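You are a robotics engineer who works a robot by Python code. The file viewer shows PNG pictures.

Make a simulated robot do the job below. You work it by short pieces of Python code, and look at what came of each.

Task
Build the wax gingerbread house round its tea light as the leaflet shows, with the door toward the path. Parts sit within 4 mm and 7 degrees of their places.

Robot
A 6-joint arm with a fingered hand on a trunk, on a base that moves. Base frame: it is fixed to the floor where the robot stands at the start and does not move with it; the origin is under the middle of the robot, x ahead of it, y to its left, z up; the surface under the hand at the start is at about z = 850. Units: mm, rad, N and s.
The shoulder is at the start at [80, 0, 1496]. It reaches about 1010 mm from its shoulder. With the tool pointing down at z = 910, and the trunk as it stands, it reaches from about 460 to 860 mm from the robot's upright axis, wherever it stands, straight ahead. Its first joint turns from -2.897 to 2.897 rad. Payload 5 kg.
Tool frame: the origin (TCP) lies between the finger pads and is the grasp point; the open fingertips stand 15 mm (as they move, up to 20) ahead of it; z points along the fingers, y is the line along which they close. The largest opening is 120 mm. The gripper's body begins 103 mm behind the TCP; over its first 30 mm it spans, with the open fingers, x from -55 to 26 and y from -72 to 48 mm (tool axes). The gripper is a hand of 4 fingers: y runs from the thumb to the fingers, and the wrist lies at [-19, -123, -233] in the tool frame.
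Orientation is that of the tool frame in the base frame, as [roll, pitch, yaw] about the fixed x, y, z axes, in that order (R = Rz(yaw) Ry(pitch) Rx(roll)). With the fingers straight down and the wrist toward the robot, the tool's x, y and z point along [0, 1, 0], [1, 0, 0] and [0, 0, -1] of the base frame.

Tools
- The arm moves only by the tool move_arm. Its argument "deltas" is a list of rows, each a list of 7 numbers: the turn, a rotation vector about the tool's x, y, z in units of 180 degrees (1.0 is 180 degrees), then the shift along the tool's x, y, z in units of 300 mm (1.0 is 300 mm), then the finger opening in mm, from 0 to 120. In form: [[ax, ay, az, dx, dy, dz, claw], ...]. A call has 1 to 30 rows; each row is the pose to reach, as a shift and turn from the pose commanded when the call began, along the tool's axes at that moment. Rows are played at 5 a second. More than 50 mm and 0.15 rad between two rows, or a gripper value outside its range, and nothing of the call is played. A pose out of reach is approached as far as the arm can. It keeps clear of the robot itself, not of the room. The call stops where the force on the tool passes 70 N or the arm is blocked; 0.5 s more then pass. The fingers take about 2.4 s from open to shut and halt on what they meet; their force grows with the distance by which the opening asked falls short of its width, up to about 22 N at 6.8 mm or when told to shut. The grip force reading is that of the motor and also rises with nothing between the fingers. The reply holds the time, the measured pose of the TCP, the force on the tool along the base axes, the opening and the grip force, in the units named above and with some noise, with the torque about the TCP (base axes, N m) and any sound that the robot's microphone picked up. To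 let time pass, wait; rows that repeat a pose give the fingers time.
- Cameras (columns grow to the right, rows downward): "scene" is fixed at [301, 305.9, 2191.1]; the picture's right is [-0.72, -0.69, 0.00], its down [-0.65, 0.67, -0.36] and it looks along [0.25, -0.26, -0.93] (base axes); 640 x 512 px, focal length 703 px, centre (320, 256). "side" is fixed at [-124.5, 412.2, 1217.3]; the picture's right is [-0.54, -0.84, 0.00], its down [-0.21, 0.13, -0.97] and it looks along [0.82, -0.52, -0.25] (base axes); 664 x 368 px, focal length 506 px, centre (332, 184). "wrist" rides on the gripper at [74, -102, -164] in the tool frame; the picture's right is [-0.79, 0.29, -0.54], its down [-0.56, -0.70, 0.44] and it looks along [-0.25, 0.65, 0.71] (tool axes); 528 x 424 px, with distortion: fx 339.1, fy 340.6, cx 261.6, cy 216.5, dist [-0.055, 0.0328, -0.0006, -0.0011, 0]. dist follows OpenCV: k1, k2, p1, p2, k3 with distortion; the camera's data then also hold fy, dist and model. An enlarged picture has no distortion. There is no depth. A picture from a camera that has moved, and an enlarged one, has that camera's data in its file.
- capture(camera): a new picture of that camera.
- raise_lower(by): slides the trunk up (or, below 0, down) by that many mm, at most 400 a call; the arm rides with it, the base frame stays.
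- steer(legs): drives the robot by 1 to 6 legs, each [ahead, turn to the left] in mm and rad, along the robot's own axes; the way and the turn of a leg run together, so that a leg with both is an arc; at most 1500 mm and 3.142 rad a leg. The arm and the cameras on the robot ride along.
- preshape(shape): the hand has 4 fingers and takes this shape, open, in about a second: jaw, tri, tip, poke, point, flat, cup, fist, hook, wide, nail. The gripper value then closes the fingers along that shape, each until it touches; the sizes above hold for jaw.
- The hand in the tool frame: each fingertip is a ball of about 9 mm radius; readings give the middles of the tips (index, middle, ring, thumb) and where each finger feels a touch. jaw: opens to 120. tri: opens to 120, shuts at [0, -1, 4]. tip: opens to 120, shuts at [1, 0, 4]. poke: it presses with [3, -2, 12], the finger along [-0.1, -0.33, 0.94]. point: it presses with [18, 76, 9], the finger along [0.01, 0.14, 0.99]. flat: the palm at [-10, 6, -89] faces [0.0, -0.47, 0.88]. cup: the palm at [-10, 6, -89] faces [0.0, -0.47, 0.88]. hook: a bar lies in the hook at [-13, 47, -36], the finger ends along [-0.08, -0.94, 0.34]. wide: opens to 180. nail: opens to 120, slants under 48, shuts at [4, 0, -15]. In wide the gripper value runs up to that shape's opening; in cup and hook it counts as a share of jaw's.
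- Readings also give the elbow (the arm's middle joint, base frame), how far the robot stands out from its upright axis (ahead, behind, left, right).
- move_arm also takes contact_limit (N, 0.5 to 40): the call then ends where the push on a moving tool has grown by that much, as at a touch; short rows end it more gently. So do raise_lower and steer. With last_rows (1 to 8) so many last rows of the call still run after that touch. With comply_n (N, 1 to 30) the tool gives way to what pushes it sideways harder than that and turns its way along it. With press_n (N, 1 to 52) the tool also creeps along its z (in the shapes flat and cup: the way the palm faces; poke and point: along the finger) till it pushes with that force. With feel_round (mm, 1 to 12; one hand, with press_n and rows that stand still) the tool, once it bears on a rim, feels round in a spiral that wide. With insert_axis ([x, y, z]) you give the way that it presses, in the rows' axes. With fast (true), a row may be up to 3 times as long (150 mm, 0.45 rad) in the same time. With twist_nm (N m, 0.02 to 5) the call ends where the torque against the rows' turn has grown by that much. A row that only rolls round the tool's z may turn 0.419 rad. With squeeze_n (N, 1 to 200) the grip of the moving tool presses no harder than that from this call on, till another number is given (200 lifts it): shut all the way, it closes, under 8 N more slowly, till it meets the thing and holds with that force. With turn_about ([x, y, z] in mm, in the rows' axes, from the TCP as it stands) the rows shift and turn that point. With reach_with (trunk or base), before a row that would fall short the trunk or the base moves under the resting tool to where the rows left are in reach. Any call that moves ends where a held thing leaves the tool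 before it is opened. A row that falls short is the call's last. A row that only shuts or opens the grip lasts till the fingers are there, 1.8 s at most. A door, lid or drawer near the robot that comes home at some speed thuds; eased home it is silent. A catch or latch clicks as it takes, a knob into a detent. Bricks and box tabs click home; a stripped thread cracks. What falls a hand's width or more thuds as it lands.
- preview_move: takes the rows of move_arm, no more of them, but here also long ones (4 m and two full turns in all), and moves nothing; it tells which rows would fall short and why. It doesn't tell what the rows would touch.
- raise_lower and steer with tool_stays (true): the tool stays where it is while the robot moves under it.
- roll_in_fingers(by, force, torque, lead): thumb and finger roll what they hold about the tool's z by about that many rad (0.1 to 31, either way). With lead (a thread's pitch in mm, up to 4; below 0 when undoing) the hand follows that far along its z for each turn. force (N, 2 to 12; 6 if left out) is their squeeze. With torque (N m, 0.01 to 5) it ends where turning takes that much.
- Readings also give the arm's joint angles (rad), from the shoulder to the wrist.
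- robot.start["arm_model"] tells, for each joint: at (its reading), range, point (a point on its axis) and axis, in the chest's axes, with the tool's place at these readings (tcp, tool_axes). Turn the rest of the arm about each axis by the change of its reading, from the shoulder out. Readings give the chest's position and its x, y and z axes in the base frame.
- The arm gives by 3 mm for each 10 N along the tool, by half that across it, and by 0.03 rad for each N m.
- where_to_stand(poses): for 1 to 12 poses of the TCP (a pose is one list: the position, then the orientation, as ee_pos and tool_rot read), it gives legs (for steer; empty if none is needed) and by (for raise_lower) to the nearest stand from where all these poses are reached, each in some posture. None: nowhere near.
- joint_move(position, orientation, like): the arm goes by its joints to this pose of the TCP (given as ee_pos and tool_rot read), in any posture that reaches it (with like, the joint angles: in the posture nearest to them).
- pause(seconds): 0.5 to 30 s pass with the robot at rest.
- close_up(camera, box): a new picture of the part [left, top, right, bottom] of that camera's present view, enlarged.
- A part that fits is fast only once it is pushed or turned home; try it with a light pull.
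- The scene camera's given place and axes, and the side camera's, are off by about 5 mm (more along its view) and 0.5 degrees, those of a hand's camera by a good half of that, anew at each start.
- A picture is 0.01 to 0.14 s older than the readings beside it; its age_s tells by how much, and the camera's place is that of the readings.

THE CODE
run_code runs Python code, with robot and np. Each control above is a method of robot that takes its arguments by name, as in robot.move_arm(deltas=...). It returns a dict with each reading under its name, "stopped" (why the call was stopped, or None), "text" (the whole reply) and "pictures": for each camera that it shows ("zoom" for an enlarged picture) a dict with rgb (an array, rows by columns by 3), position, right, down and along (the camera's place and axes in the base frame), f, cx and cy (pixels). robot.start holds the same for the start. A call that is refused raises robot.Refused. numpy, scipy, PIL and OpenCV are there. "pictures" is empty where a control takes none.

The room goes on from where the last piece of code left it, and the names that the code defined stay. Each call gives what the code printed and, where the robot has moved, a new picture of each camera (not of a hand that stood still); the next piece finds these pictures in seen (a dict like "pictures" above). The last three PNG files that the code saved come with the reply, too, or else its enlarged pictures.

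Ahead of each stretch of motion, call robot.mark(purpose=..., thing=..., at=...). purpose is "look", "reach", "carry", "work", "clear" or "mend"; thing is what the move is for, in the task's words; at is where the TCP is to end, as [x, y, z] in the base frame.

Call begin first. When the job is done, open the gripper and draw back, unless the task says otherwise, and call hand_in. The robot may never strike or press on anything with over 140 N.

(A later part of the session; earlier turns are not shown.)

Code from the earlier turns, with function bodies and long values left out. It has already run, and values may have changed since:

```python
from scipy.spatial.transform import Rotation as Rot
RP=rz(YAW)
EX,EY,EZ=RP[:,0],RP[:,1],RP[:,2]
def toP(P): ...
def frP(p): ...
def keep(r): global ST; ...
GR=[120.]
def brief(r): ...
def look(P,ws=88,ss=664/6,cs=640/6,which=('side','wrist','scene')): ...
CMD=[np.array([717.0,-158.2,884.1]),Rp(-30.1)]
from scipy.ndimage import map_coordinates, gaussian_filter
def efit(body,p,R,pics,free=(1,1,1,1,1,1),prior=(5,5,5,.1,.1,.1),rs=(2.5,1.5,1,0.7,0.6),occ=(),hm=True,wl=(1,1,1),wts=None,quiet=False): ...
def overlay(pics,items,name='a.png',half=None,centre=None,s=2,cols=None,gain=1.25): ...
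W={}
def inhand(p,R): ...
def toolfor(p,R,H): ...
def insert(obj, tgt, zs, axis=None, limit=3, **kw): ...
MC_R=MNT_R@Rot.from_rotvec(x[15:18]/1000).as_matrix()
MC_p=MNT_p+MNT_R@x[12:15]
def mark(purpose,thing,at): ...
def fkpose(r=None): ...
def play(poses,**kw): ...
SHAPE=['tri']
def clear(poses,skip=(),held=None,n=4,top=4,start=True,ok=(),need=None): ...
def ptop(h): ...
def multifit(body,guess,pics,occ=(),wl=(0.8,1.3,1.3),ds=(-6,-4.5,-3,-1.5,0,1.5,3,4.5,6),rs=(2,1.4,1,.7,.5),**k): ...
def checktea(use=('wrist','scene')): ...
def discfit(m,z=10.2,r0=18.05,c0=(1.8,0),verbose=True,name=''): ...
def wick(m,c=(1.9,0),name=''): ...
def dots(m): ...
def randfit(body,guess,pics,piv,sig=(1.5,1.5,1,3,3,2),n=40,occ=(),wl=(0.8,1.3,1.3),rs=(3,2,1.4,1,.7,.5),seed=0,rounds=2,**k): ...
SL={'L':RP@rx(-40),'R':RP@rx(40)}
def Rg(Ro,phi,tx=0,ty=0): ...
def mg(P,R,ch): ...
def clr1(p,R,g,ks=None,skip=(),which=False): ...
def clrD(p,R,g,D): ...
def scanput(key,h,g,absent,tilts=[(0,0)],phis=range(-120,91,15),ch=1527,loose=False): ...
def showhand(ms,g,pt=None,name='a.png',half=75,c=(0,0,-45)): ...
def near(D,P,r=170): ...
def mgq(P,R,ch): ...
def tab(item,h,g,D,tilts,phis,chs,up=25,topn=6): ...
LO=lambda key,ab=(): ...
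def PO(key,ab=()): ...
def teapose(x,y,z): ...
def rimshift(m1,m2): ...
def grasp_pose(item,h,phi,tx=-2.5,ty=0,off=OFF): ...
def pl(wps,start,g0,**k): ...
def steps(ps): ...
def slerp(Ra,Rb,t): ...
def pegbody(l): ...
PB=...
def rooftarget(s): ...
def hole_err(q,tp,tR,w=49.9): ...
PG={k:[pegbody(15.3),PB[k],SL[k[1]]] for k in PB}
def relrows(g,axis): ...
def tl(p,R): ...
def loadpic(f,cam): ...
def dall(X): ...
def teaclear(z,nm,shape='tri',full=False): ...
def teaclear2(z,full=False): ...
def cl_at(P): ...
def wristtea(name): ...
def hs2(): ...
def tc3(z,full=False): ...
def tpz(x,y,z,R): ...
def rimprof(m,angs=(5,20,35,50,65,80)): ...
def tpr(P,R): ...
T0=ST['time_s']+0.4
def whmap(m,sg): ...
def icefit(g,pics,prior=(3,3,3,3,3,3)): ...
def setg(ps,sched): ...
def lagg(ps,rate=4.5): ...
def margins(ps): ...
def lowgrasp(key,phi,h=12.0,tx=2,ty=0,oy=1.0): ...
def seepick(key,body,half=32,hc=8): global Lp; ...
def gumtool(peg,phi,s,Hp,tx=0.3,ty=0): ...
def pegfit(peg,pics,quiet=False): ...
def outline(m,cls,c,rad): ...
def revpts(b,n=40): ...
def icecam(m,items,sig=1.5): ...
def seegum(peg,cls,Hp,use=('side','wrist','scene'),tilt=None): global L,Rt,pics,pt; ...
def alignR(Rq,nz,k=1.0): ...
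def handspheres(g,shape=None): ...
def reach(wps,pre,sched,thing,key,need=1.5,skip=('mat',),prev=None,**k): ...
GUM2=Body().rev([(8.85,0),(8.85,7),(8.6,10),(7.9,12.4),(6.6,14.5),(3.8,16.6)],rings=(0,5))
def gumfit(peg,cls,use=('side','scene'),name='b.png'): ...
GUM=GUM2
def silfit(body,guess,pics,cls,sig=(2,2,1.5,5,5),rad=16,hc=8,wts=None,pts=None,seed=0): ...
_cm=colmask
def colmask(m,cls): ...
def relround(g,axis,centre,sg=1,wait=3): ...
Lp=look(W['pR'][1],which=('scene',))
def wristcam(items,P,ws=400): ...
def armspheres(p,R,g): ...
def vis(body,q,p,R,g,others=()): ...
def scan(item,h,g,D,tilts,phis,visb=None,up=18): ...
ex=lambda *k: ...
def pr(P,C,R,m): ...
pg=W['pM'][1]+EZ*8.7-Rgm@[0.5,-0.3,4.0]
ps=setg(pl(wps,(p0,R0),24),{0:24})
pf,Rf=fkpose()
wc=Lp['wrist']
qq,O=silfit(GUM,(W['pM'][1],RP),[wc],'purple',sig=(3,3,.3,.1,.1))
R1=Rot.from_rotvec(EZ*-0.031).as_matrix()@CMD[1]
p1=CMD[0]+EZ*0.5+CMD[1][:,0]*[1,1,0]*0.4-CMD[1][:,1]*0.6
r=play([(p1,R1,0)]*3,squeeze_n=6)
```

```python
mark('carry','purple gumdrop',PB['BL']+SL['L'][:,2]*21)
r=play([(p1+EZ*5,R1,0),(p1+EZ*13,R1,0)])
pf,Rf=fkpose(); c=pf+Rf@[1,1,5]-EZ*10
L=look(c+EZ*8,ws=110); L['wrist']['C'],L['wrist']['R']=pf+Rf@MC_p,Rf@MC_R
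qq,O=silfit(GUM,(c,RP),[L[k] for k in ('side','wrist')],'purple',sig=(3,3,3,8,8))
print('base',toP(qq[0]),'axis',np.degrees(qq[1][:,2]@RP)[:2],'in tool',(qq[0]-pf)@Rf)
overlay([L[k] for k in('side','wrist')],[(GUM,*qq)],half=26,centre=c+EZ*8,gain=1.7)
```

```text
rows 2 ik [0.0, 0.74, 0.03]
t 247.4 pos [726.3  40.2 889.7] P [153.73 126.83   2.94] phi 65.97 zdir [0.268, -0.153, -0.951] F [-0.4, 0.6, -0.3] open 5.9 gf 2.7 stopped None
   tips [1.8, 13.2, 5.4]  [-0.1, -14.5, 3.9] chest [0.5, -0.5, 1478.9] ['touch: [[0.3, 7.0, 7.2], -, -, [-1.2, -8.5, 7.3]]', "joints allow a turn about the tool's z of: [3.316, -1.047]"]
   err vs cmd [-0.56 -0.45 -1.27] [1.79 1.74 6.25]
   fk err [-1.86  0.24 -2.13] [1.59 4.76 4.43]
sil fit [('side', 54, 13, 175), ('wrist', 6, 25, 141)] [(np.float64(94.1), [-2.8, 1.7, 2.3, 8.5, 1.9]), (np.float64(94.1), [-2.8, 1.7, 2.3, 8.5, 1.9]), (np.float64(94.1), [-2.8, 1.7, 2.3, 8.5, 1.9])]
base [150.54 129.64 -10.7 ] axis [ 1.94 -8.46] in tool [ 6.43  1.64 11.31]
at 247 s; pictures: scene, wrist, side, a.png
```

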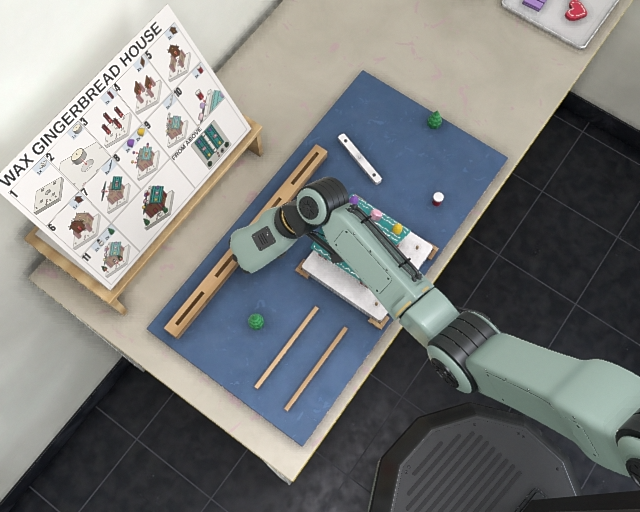

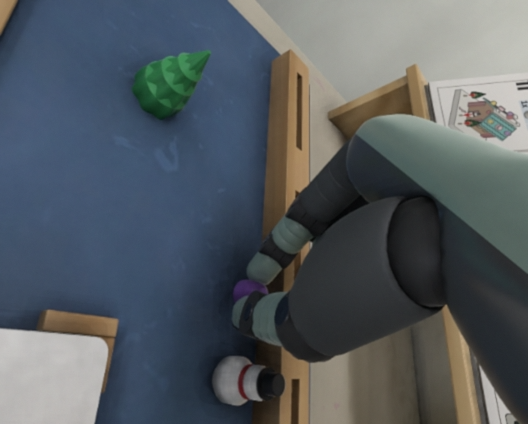

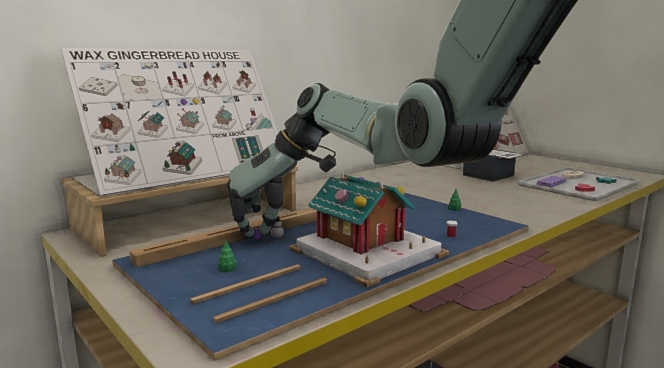

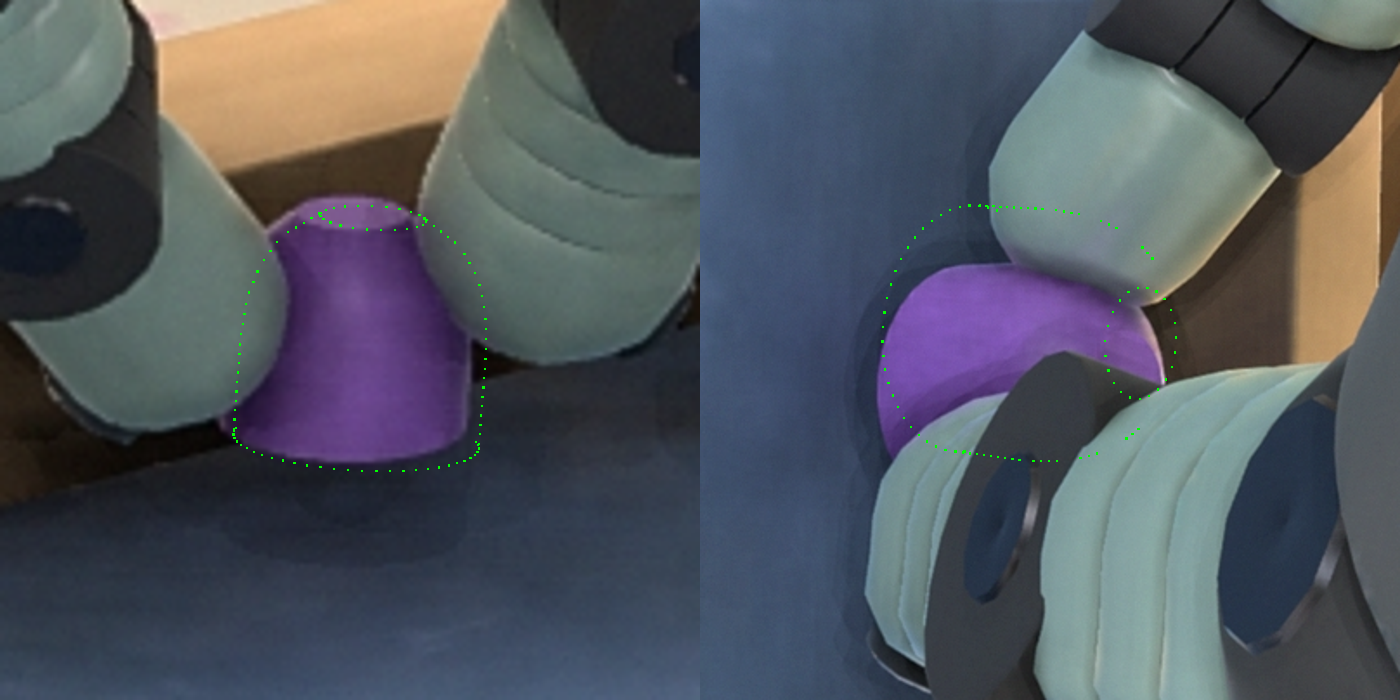

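```python
def colmask(m,cls):
    a=m['rgb'].astype(np.float32)
    if cls=='purple':
        s=a.sum(2)+12; v=np.minimum((a[...,0]-a[...,1])/s-0.065,(a[...,2]-a[...,1])/s-0.12)/0.04
        return gaussian_filter(np.clip(v,-1,1),0.8)>0
    mk=_cm(m,cls)
    if cls=='yellow': mk=mk&(gaussian_filter(a[...,1]/(a[...,0]+2),1)>0.68)
    return mk
def inhandfit(body,cls,H,pics_w,pf,Rf,**k):
    return silfit(body,(pf+Rf@H[0],Rf@H[1]),[pics_w],cls,**k)[0]
c=frP([154,127.5,-11])
qs,_=silfit(GUM,(c,RP),[L['side']],'purple',sig=(2,2,2,6,6)); print('side',toP(qs[0]),np.degrees(qs[1][:,2]@RP)[:2])
qw,_=silfit(GUM,(pf+Rf@[1,-0.6,4.6]-EZ*11,RP),[L['wrist']],'purple',sig=(2,1,2,6,6)); print('wrist',toP(qw[0]),np.degrees(qw[1][:,2]@RP)[:2],'in tool',(qw[0]-pf)@Rf,qw[1][:,2]@Rf)
overlay([L['side']],[(GUM,*qs)],'a.png',half=22,centre=c+EZ*8,gain=1.7); overlay([L['wrist']],[(GUM,*qw)],'b.png',half=22,centre=qw[0]+EZ*8,gain=1.7)
```

```text
sil fit [('side', 83, 0, 177)] [(np.float64(26.9), [0.8, 0.8, -0.8, 5.5, 5.5]), (np.float64(26.9), [0.7, 0.8, -0.8, 5.5, 5.5]), (np.float64(26.9), [0.7, 0.8, -0.8, 5.5, 5.5])]
side [154.79 128.26 -11.83] [ 5.44 -5.5 ]
sil fit [('wrist', 76, 0, 138)] [(np.float64(20.8), [1.6, -0.3, -2.1, 7.3, 7.5]), (np.float64(20.8), [1.6, -0.3, -2.1, 7.3, 7.5]), (np.float64(20.8), [1.6, -0.3, -2.2, 7.3, 7.5])]
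wrist [154.17 126.23 -15.73] [ 7.49 -7.26] in tool [ 3.49  0.18 17.59] [-0.46 -0.1  -0.88]
at 247 s; pictures: a.png, b.png
```

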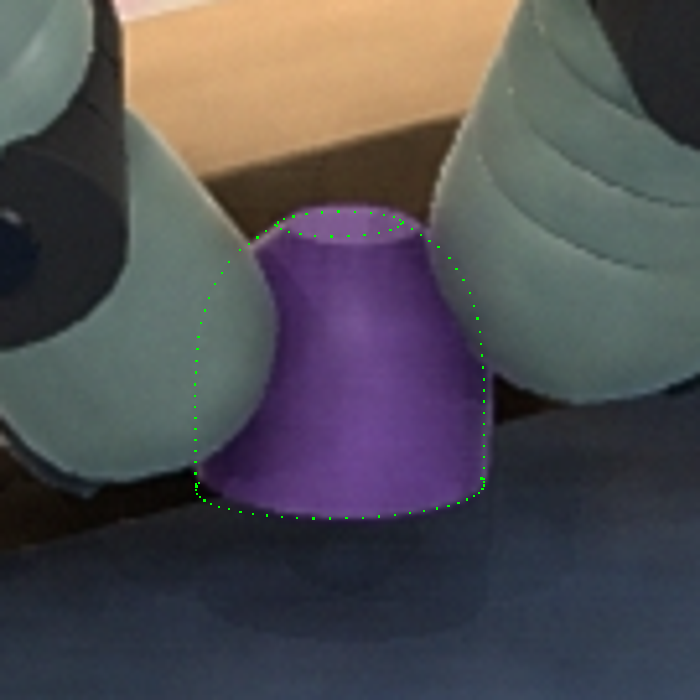

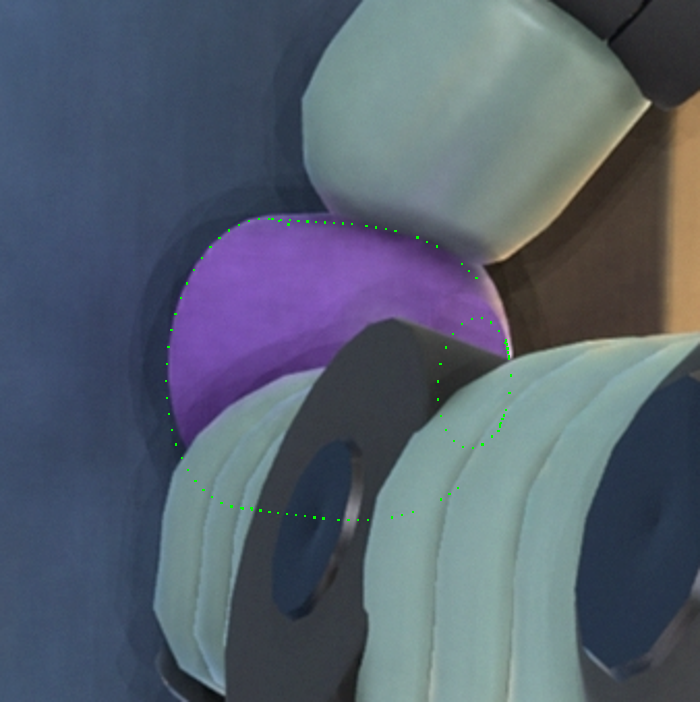

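```python
W.pop('pM'); nL=SL['L'][:,2]
Hg=inhand(frP([154.5,127.5,-11.5]),Rot.from_rotvec(EX*np.radians(1.5)+EY*np.radians(1.5)).as_matrix()@RP)
def puttool(H,base,Ro,phi):
    # turn the round part about its own axis so that the tool's y has azimuth phi in the part's target frame
    y=H[1].T@[0,1,0]; a=np.radians(phi)-np.arctan2(y[1],y[0]); Rq=Ro@Rot.from_rotvec([0,0,a]).as_matrix(); return toolfor(base,Rq,H)
pe,Re=puttool(Hg,PB['BL']+nL*20.5,SL['L'],40); p0,R0=CMD[0].copy(),CMD[1].copy()
wps=[(p0+EZ*45-EX*4,slerp(R0,Re,0.1),0,30),(frP([85,100,112]),slerp(R0,Re,0.8),0,40),(pe+nL*20,Re,0,16),(pe,Re,0)]
ps=pl(wps,(p0,R0),0); steps(ps); print(margins(ps)); clear(ps,skip=('mat',),held=(GUM,*Hg,8),top=6,need=3)
r=play(ps)
def seeg(peg,cls,use=('side','scene'),s0=19,half=24):
    global L
    Ro=SL[peg[1]]; pf,Rf=fkpose(); c=pf+Rf@Hg[0]
    L=look(c+Ro[:,2]*3,ws=110); L['wrist']['C'],L['wrist']['R']=pf+Rf@MC_p,Rf@MC_R; pp=[L[k] for k in use]
    q1,_=silfit(GUM,(c,Rf@Hg[1]),pp,cls,sig=(2.5,2.5,2.5,4,4))
    for m in pp: m['hm']=np.zeros(m['rgb'].shape[:2],bool)
    q2=efit(GUM2,*q1,pp,rs=(.8,.6,.5),prior=(1,1,1,.1,.1,.1),quiet=True)
    for q in(q1,q2): print('base vs peg',(q[0]-PB[peg])@Ro,'axis',np.degrees(q[1][:,2]@Ro)[:2],'in tool',(q[0]-pf)@Rf,'elapsed %.1f'%(ST['time_s']-T0))
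    overlay([L[k] for k in('side','wrist','scene')],[(GUM,*q2),PG[peg],W['roof'+peg[1]+'_']],half=half,centre=c+Ro[:,2]*2,gain=1.5); return q1,q2
q1,q2=seeg('BL','purple')
```

```text
[153.6 127.2  12.9] d 9 r 0.017 g 0
   [149.6 126.4  36.9] d 24 r 0.060 g 0
   [137.8 121.9  60. ] d 26 r 0.121 g 0
   [122.8 115.7  75.7] d 23 r 0.139 g 0
   [107.5 109.3  90.3] d 22 r 0.139 g 0
   [ 90.8 101.5 104.3] d 23 r 0.138 g 0
   [ 73.3  91.6 115.1] d 23 r 0.119 g 0
   [ 56.1  78.9 120.1] d 22 r 0.085 g 0
   [ 49.2  65.9 112.5] d 17 r 0.033 g 0
   [ 49.1  61.9 107.8] d 6 r 0.000 g 0
[0.72, 0.68, 0.65, 0.64, 0.63, 0.63, 0.63, 0.64, 0.67, 0.69]
clear [('gabB', 7.7), ('held-gabB', 8.1), ('rack', 9.7), ('held-roofL_', 14.5), ('snow', 15.3), ('held-rack', 15.7)]
rows 10 ik [0.0, 0.63, 0.17]
t 249.9 pos [629.8 -39.9 994.5] P [ 47.22  60.61 107.74] phi 31.59 zdir [0.187, -0.822, -0.538] F [-0.9, 0.1, -0.7] open 5.3 gf 2.8 stopped None
   tips [1.9, 13.9, 5.8]  [1.1, -13.8, 3.8] chest [0.7, -0.4, 1478.9] ['touch: [[1.1, 8.2, 7.9], -, -, [-0.4, -7.1, 7.2]]', "joints allow a turn about the tool's z of: [2.793, -1.396]"]
   err vs cmd [-1.73 -1.52 -0.02] [3.77 6.89 4.33]
   fk err [-1.16 -1.13 -0.13] [4.14 5.65 4.88]
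sil fit [('side', 56, 0, 203), ('scene', 83, 0, 154)] [(np.float64(63.6), [2.9, -3.5, -0.2, 3.0, 8.0]), (np.float64(63.6), [2.9, -3.5, -0.2, 3.0, 8.0]), (np.float64(63.6), [2.9, -3.5, -0.2, 3.0, 8.1])]
base vs peg [-0.06 -5.15 19.5 ] axis [ 6.05 -6.34] in tool [ 1.06 -1.16 16.56] elapsed 46.7
base vs peg [ 1.87 -5.   18.94] axis [-1.49  0.55] in tool [ 0.16  0.43 17.4 ] elapsed 46.7
at 250 s; pictures: scene, wrist, side, a.png
```

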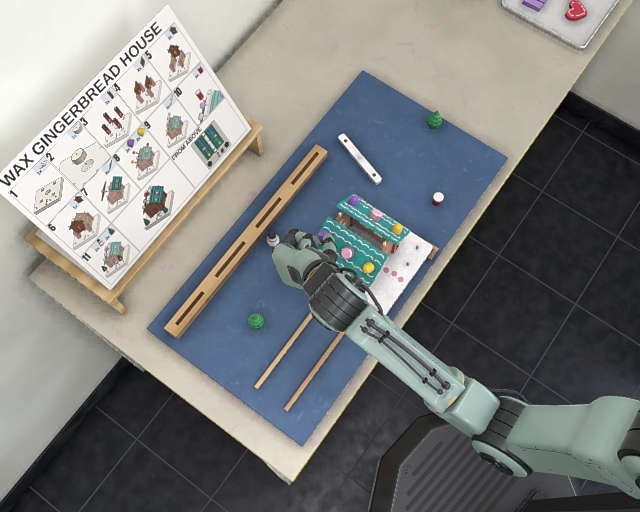

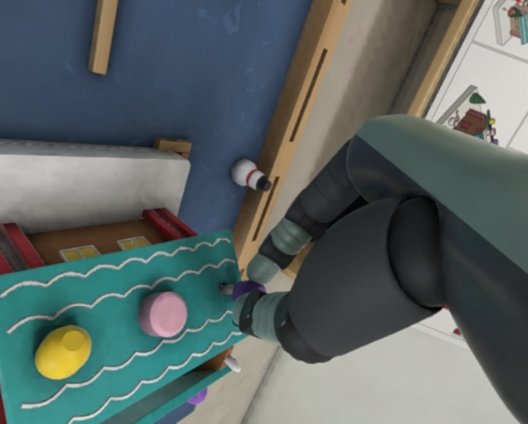

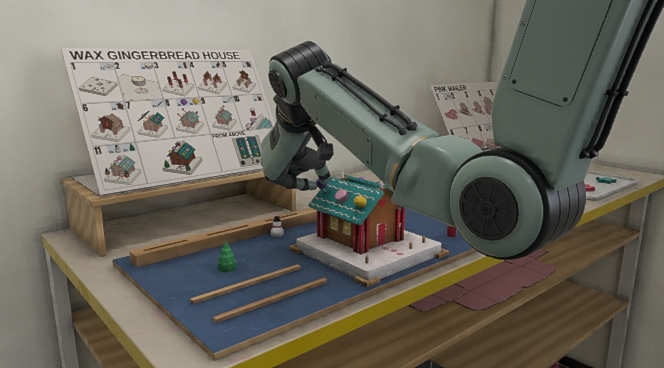

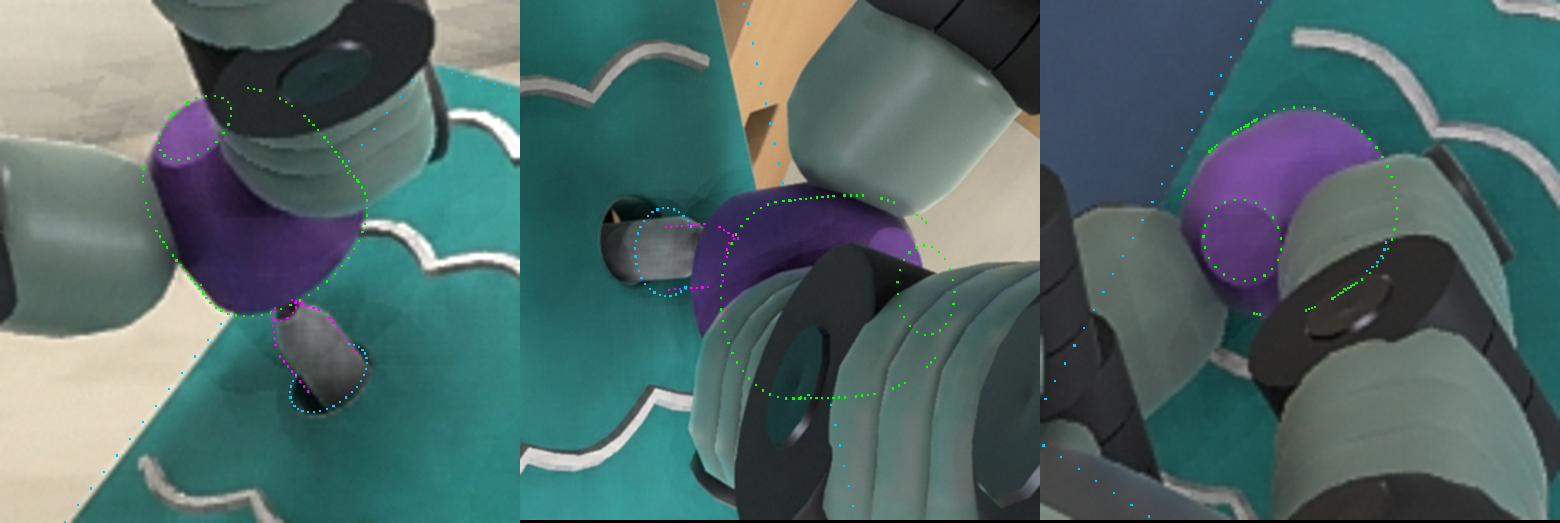

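```python
Ro=SL['L']; qg=(PB['BL']+Ro@np.array([1.7,-5.1,18.9]),Ro)
r=insert(qg,(PB['BL'],Ro),[18,16.3,13,9,6,4.6],axis=nL,limit=3)
Hg=(np.array([0.2,0.4,17.2]),Hg[1])
q1,q2=seeg('BL','purple')
```

```text
rows 6 ik [0.0, 0.69, 0.02]
t 251.6 pos [629.2 -41.2 984. ] P [46.45 59.41 97.24] phi 31.59 zdir [0.187, -0.822, -0.538] F [0.2, 1.4, 0.7] open 2.3 gf 3.6 stopped stopped in row 6: the force on the tool changed by as much as was asked; the commanded pose now lies on the row's line, as far along as the tool got
   tips [2.9, 8.5, 4.9]  [-0.5, -8.0, 2.9] chest [0.6, -0.4, 1478.9] ['touch: [[0.6, 2.1, 8.4], -, -, [-0.1, -2.7, 8.3]]', "joints allow a turn about the tool's z of: [2.967, -1.396]", "stopped in row 6: the force on the tool changed by as much as was asked; the commanded pose now lies on the row's line, as far along as the tool got"]
   err vs cmd [0. 0. 0.] [0. 0. 0.]
   fk err [ 0.17  0.41 -0.9 ] [ 1.06 -1.34  0.98]
   stopped 4.7 short of the last row
sil fit [('side', 22, 0, 88), ('scene', 88, 0, 149)] [(np.float64(40.5), [2.5, -2.5, -3.4, 8.4, 1.9]), (np.float64(40.5), [2.5, -2.5, -3.4, 8.5, 2.0]), (np.float64(41.0), [2.5, -2.8, -3.3, 1.8, 1.3])]
base vs peg [ 1.63 -1.66  6.47] axis [-1.8  -8.76] in tool [-1.72 -0.69 21.55] elapsed 48.4
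base vs peg [ 1.96 -2.39  5.72] axis [ 0.59 -1.13] in tool [-2.19 -0.88 22.53] elapsed 48.4
at 252 s; pictures: scene, wrist, side, a.png
```

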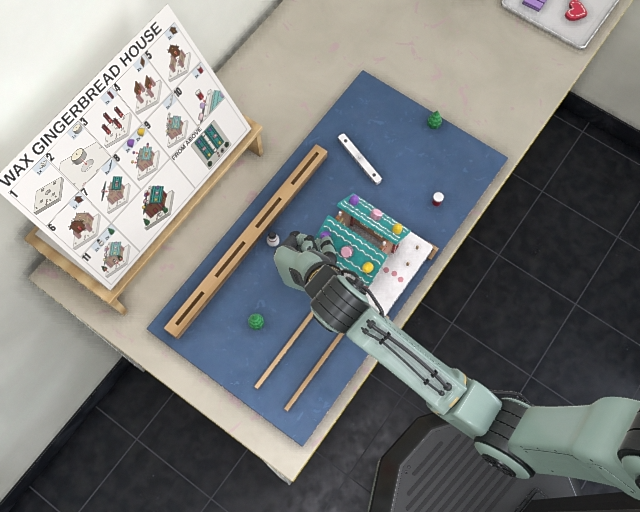

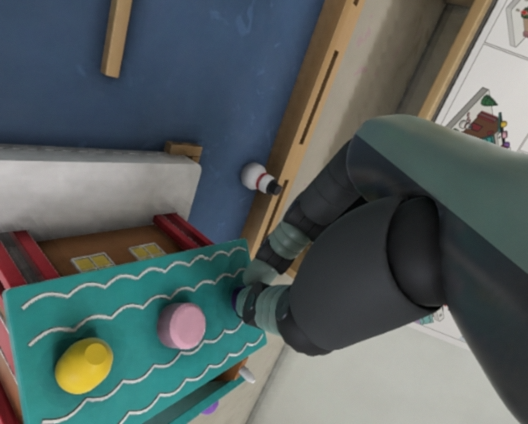

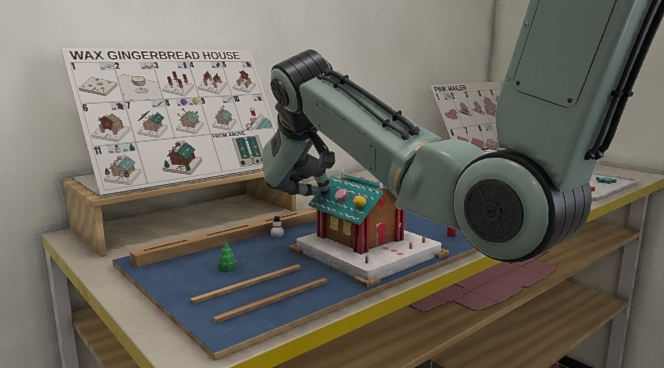

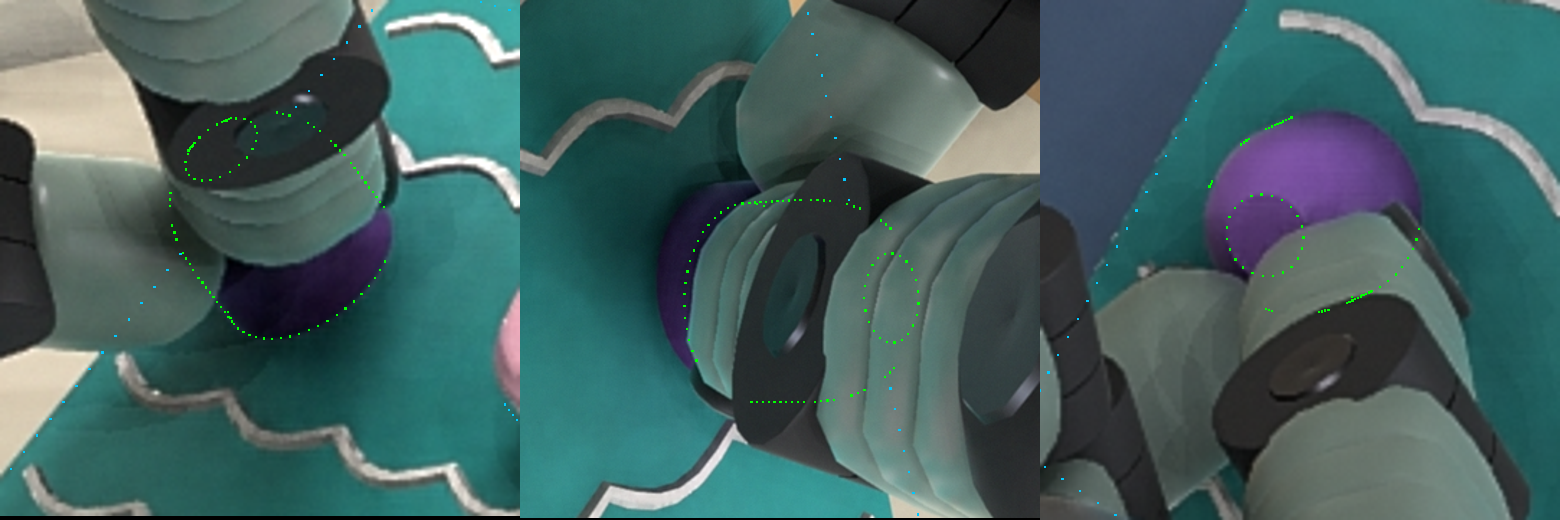

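```python
W['gumLB']=[GUM,PB['BL']+Ro@np.array([1.5,-1.5,5.8]),Ro]
qLF=gumfit('FL','yellow')
def SLp(peg,x,s,n_): return PB[peg]+SL[peg[1]]@np.array([x,s,n_],float)
for phi,ty in((0,25),(0,10),(-15,15),(-30,15),(15,15),(0,0)):
    R=Rg(Ro,phi,0,ty); cb=SLp('FL',0.5,18,32); P=cb-R@[1,0,4.2]
    print(phi,ty,[float(a) for a in vis(GUM,qLF,P,R,0)],round(mgq(P,R,1479),2),clrD(SLp('FL',0.5,8,26.5)-R@[1,0,4.2],R,0,ex('gumLF')))
```

```text
sil fit [('side', 125, 0, 199), ('scene', 122, 0, 175)] [(np.float64(43.8), [1.3, -0.8, 3.2, -23.1, 3.0]), (np.float64(43.8), [1.4, -0.8, 3.2, -23.1, 2.9]), (np.float64(44.0), [1.4, -1.1, 2.5, -22.7, 2.4])]
FL base (x,slope,normal) [ 1.37 -0.87  9.72] axis deg [ 3.18 23.36] [77. 86.]
0 25 [0.38, 0.0, 0.0] 0.39 (np.float64(4.593384161820062), 'gabF')
0 10 [0.47, 0.14, 0.0] 0.41 (np.float64(4.738745666478806), 'gabF')
-15 15 [0.52, 0.0, 0.03] 0.41 (np.float64(3.5598553914264173), 'gabF')
-30 15 [0.67, 0.0, 0.07] 0.45 (np.float64(1.8967210557644378), 'gabF')
15 15 [0.43, 0.0, 0.0] 0.43 (np.float64(2.809469627903752), 'gabF')
0 0 [0.51, 0.62, 0.0] 0.46 (np.float64(4.851084828648865), 'gabF')
at 252 s; pictures: b.png
```

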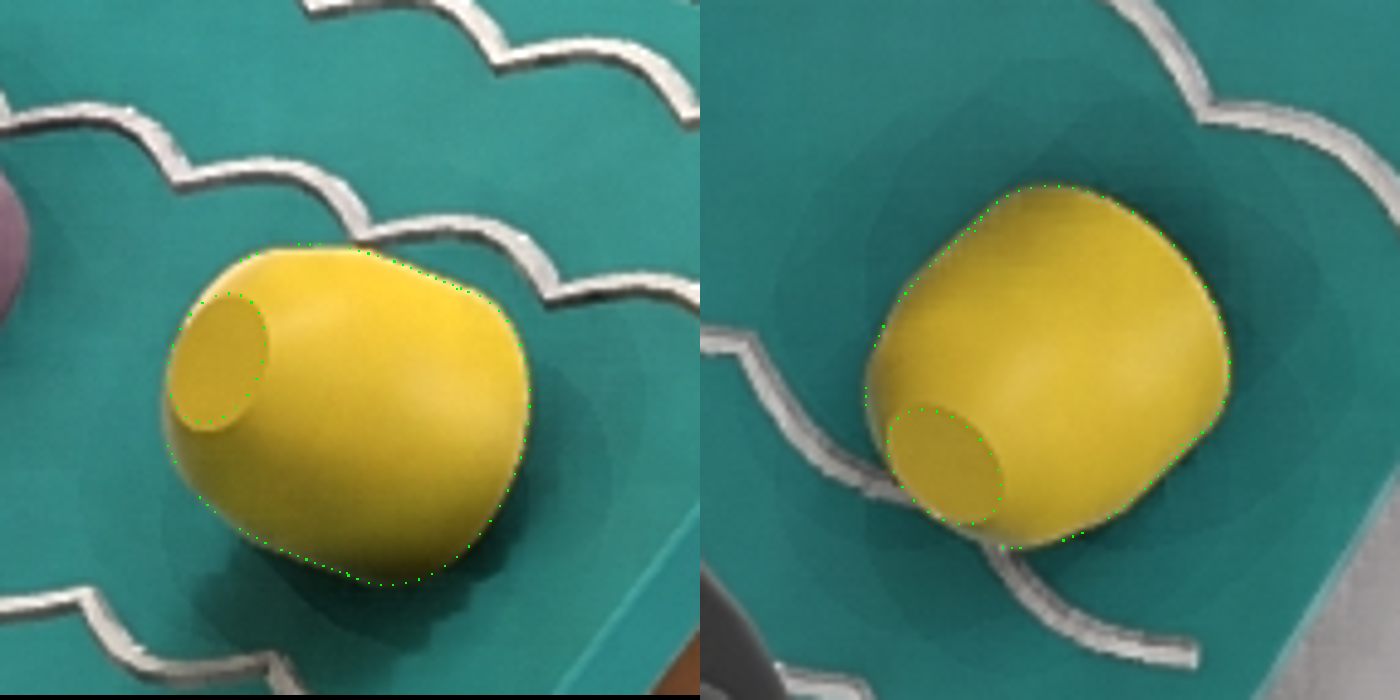

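```python
Rm=Rg(Ro,0,0,0); BC=np.array([1,0,4.2]); dpush=Ro@np.array([0,-np.sin(np.radians(62)),-np.cos(np.radians(62))])
cend=SLp('FL',1.4,0.5+13.8*np.sin(np.radians(32)),15+13.8*np.cos(np.radians(32)))
ppre=cend-dpush*12-Rm@BC; p0,R0=CMD[0].copy(),CMD[1].copy()
away=Ro@np.array([-0.37,0.45,0.81])
wps=[(p0+away*19,R0,0,10),(SLp('FL',50,19,45),slerp(R0,Rm,0.55),0,30),(ppre,Rm,0)]
ps=pl(wps,(p0,R0),0); steps(ps); print(margins(ps)); clear(ps[1:],skip=('mat',),start=False,top=6,need=3)
mark('mend','yellow gumdrop',ppre+dpush*12)
r=play(ps)
qLB=gumfit('BL','purple',name='b.png')
pf,Rf=fkpose(); Lh=look(pf+Rf@BC,ws=130)
Lw=look(W['roofL_'][1],ws=330,which=('wrist',))['wrist']; Lw['C'],Lw['R']=pf+Rf@MC_p,Rf@MC_R
z=icecam(Lw,[W['roofL_']]); print('ball pair by fk',(pf+Rf@BC-PB['FL'])@Ro,'by ice',(pf+z+Rf@BC-PB['FL'])@Ro,'wanted',(cend-dpush*12-PB['FL'])@Ro)
showhand([Lh['side'],Lh['scene']],-2,pt=(pf+z,Rf),half=40,c=(0,0,5))
```

```text
[44.6 66.2 99.6] d 8 r 0.000 g 0
   [ 35.7  76.  103. ] d 14 r 0.053 g 0
   [ 25.4  78.1 103.1] d 11 r 0.106 g 0
   [ 12.9  79.6 102.7] d 13 r 0.129 g 0
   [ -1.1  80.  101.9] d 14 r 0.129 g 0
   [-16.5  79.2 100.6] d 15 r 0.127 g 0
   [-30.2  77.6  99.2] d 14 r 0.104 g 0
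   [-40.5  76.2  98. ] d 10 r 0.075 g 0
   [-46.7  75.3  97.3] d 6 r 0.045 g 0
   [-48.9  75.   97. ] d 2 r 0.016 g 0
[0.7, 0.66, 0.64, 0.61, 0.57, 0.54, 0.51, 0.48, 0.47, 0.47]
clear [('gumLF', 3.4), ('gabF', 11.9), ('roofL_', 12.3), ('gumLB', 14.9), ('gabB', 17.5), ('postFL', 22.4)]
rows 10 ik [0.0, 0.47, 0.14]
t 252.7 pos [624.6 -33.8 986.1] P [42.9  67.37 99.34] phi 30.93 zdir [0.181, -0.82, -0.543] F [0.3, -0.1, -0.2] open 0.0 gf 3.6 stopped stopped in row 3: the held thing left the tool; the commanded pose is now the measured one
   tips [2.7, 6.4, 4.7]  [0.1, -9.0, 3.8] chest [1.5, -0.8, 1479.6] ["joints allow a turn about the tool's z of: [2.793, -1.396]", 'stopped in row 3: the held thing left the tool; the commanded pose is now the measured one']
   err vs cmd [0. 0. 0.] [0. 0. 0.]
   fk err [-1.47  0.54  1.07] [-0.05 -1.17  0.04]
sil fit [('side', 38, 0, 132), ('scene', 90, 0, 159)] [(np.float64(47.6), [1.4, 0.1, 0.5, 8.8, -4.5]), (np.float64(47.6), [1.4, 0.1, 0.5, 8.8, -4.5]), (np.float64(47.6), [1.4, 0.1, 0.6, 8.8, -4.6])]
BL base (x,slope,normal) [ 1.57 -0.55  5.91] axis deg [-0.5  -0.87] [48. 52.]
ice cam shift [2.09 0.64 1.94] score 350
ball pair by fk [91.93  9.34 30.25] by ice [94.02  8.58 32.14] wanted [ 1.4  18.41 32.34]
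at 254 s; pictures: scene, wrist, side, b.png, a.png
```

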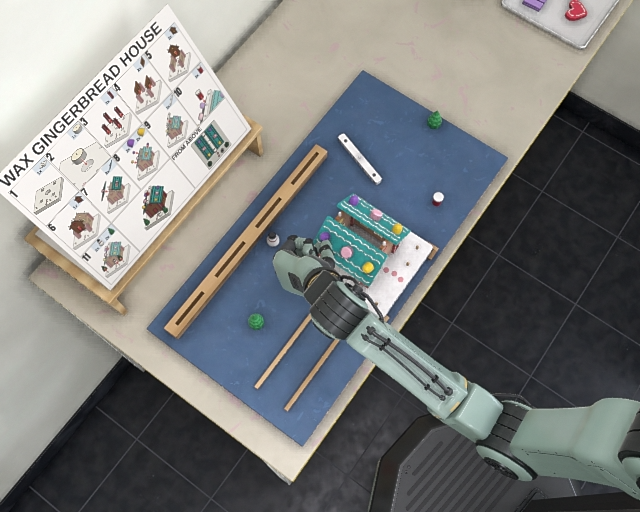

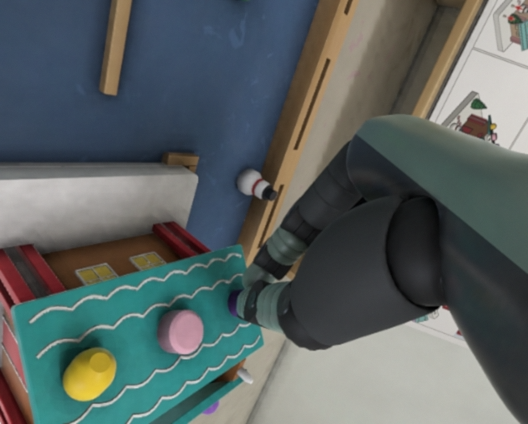

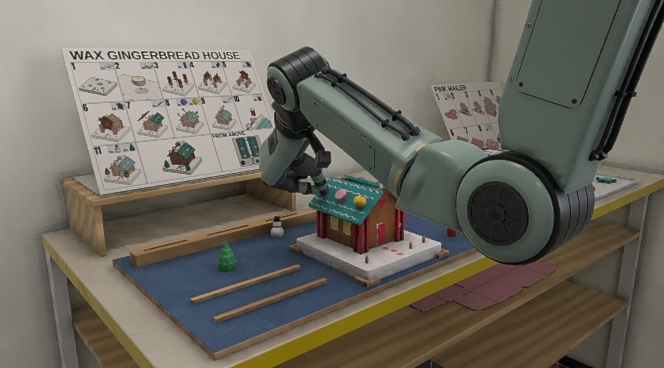

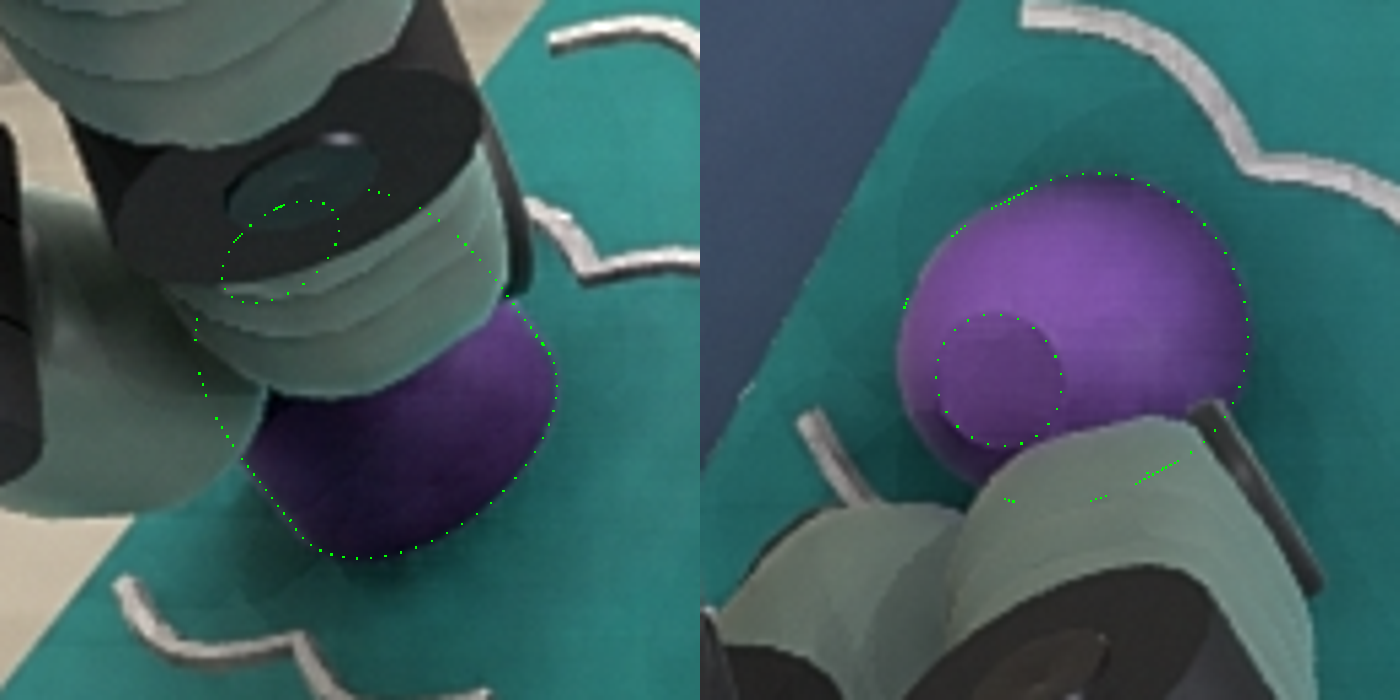

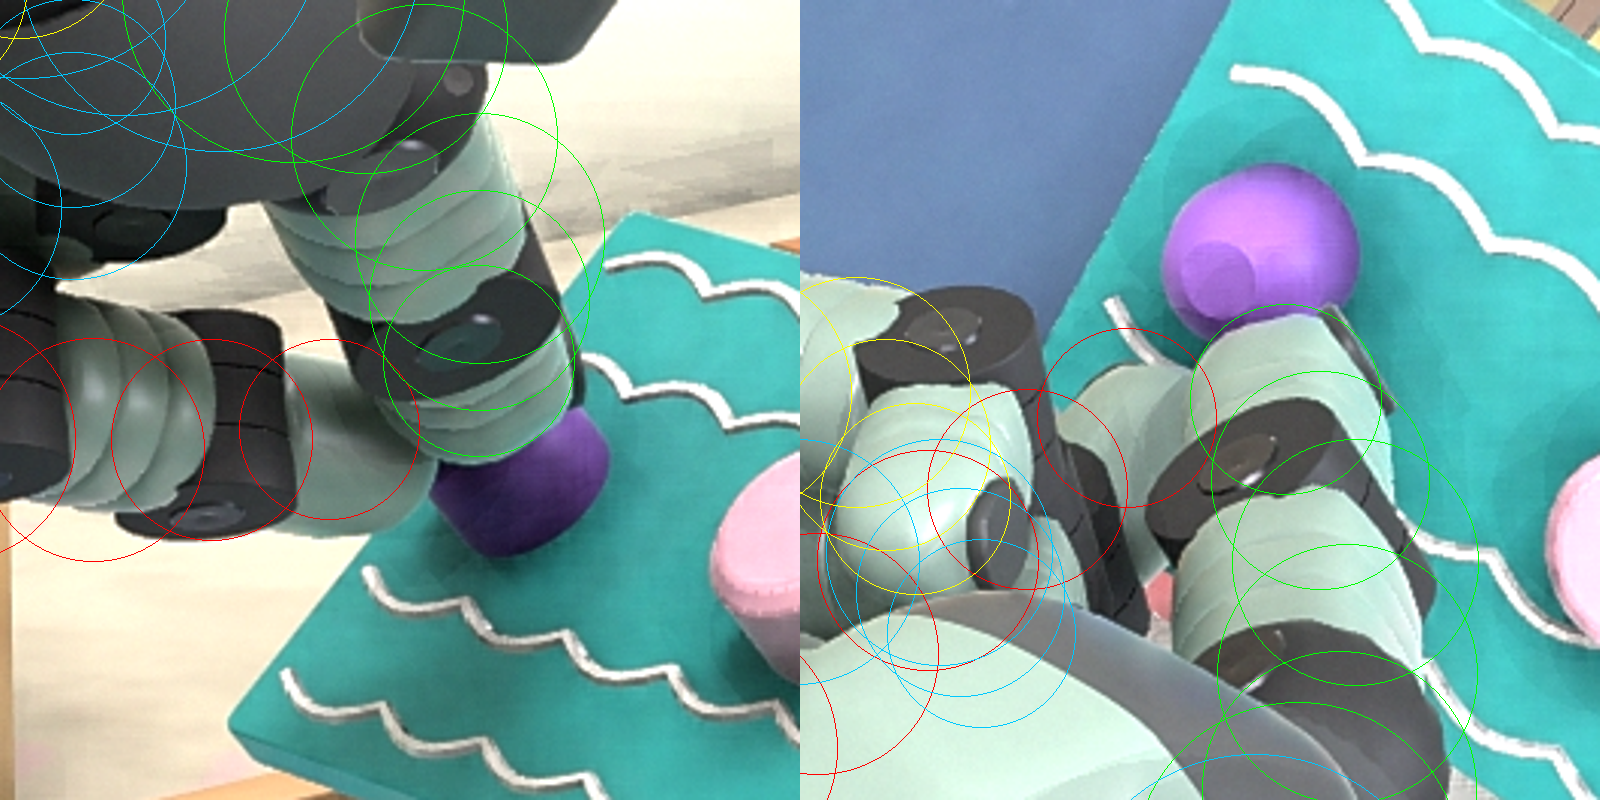

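```python
W['gumLB']=[GUM,*qLB]
BC=np.array([1.4,-1.3,4.2]); ppre=cend-dpush*11-Rm@BC-z*0.5; p0,R0=CMD[0].copy(),CMD[1].copy()
wps=[(SLp('FL',55,19,44),slerp(R0,Rm,0.45),0,40),(ppre,Rm,0)]
ps=pl(wps,(p0,R0),0,acc=24); steps(ps); clear(ps,skip=('mat',),start=False,top=6,need=1.5)
r=play(ps)
pf,Rf=fkpose(); Lh=look(pf+Rf@BC,ws=130)
Lw=look(W['roofL_'][1],ws=330,which=('wrist',))['wrist']; Lw['C'],Lw['R']=pf+Rf@MC_p,Rf@MC_R
z=icecam(Lw,[W['roofL_']]); print('ball pair by fk',(pf+Rf@BC-PB['FL'])@Ro,'by ice',(pf+z+Rf@BC-PB['FL'])@Ro,'wanted',(cend-dpush*11-PB['FL'])@Ro)
showhand([Lh['side'],Lh['scene']],-2,pt=(pf+z,Rf),half=40,c=(0,0,5))
```

```text
[38.9 68.8 99.6] d 4 r 0.036 g 0
   [ 27.4  72.3 100.1] d 12 r 0.103 g 0
   [ 11.6  75.6 100.3] d 16 r 0.138 g 0
   [ -4.7  77.  100. ] d 16 r 0.138 g 0
   [-21.5  76.8  99. ] d 17 r 0.138 g 0
   [-36.4  75.2  97.7] d 15 r 0.120 g 0
   [-45.5  73.9  96.9] d 9 r 0.073 g 0
   [-48.7  73.4  96.5] d 3 r 0.025 g 0
clear [('gumLF', 1.8), ('gumLB', 6.4), ('roofL_', 7.1), ('gabF', 10.6), ('gabB', 11.0), ('postFL', 21.9)]
rows 8 ik [0.0, 0.47, 0.15]
t 255.9 pos [530.4 -40.3 982.5] P [-51.31  73.75  95.74] phi -0.27 zdir [-0.001, -0.643, -0.765] F [-0.3, -0.3, 0.0] open 0.0 gf 6.0 stopped None
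   tips [2.7, 6.4, 4.7]  [-0.9, -8.2, 3.8] chest [-0.3, -0.1, 1480.2] ["joints allow a turn about the tool's z of: [1.745, -1.222]"]
   err vs cmd [-2.63 -0.03 -0.8 ] [-0.6  -2.08 -4.66]
   fk err [-2.52  0.8   1.34] [ 1.22 -3.5  -4.14]
ice cam shift [ 0.61 -0.34  1.21] score 184
ball pair by fk [-2.15 17.67 32.46] by ice [-1.54 16.63 33.17] wanted [ 1.4  17.53 31.87]
at 256 s; pictures: scene, wrist, side, a.png
```

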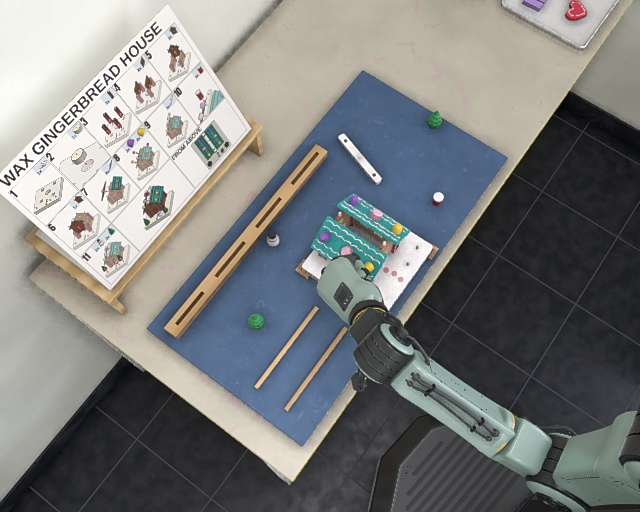

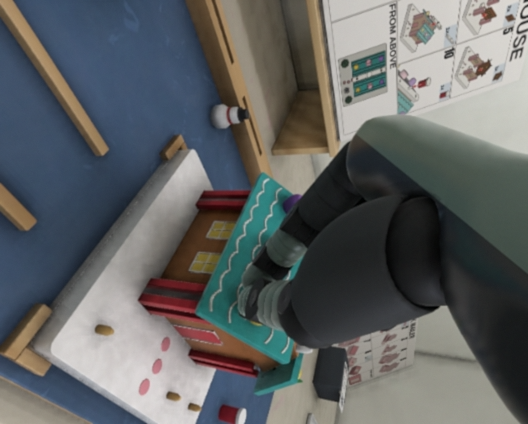

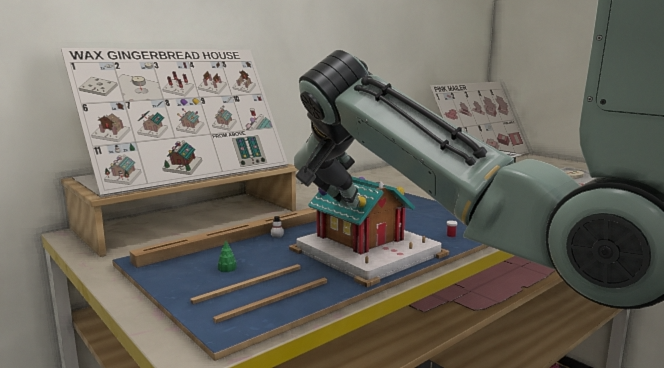

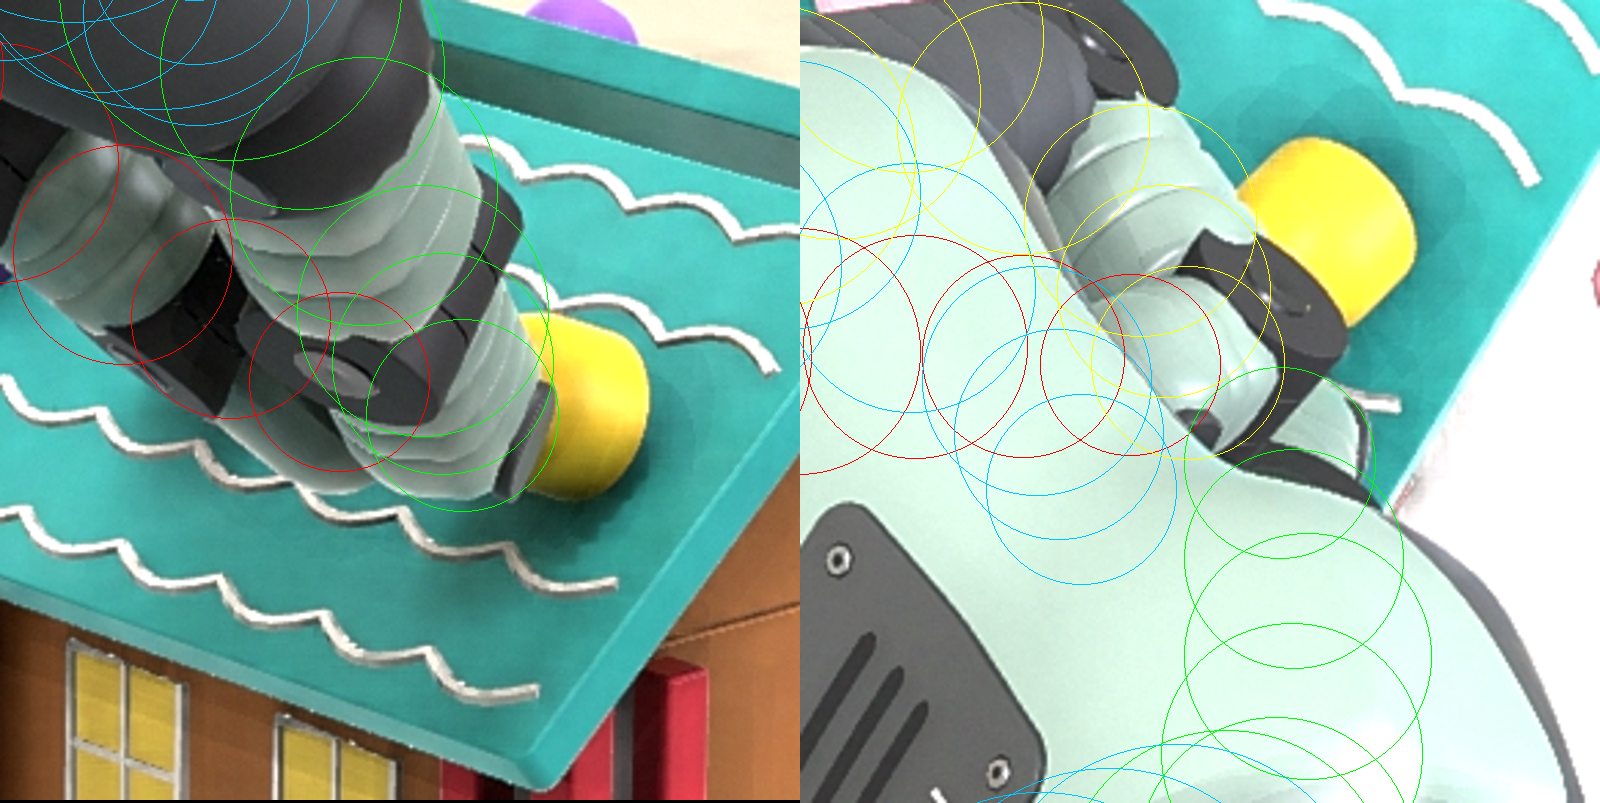

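```python
dd=Ro@np.array([1.6,-9.7,-6.0]); p0=CMD[0].copy(); R0=CMD[1].copy()
r=play([(p0+dd*k+(Ro[:,0]*0.6 if k<0.6 else 0),R0,0) for k in(0.33,0.6,0.8,0.92,1.02)],contact_limit=2.5)
qLF=gumfit('FL','yellow')
```

```text
rows 5 ik [0.0, 0.47, 0.02]
t 259.6 pos [534.5 -50.4 985.4] P [-48.62  63.18  98.64] phi -0.19 zdir [0.001, -0.643, -0.766] F [0.3, 0.5, 0.8] open 0.0 gf 4.9 stopped None
   tips [3.2, 4.8, 5.1]  [-1.1, -10.5, 4.0] chest [-0.4, -0.1, 1480.2] ["joints allow a turn about the tool's z of: [1.745, -1.222]"]
   err vs cmd [-1.71  1.05  0.42] [ 0.6  -3.47 -3.37]
   fk err [-1.6   1.93  1.32] [ 0.33 -2.9  -2.69]
sil fit [('side', 84, 0, 153), ('scene', 65, 0, 124)] [(np.float64(36.5), [2.1, -0.6, -0.4, 0.9, -1.4]), (np.float64(36.5), [2.1, -0.6, -0.4, 0.9, -1.4]), (np.float64(36.5), [2.1, -0.6, -0.4, 1.0, -1.4])]
FL base (x,slope,normal) [ 2.02 -0.57  6.06] axis deg [-2.48 -2.31] [44. 42.]
at 260 s; pictures: scene, wrist, side, b.png
```

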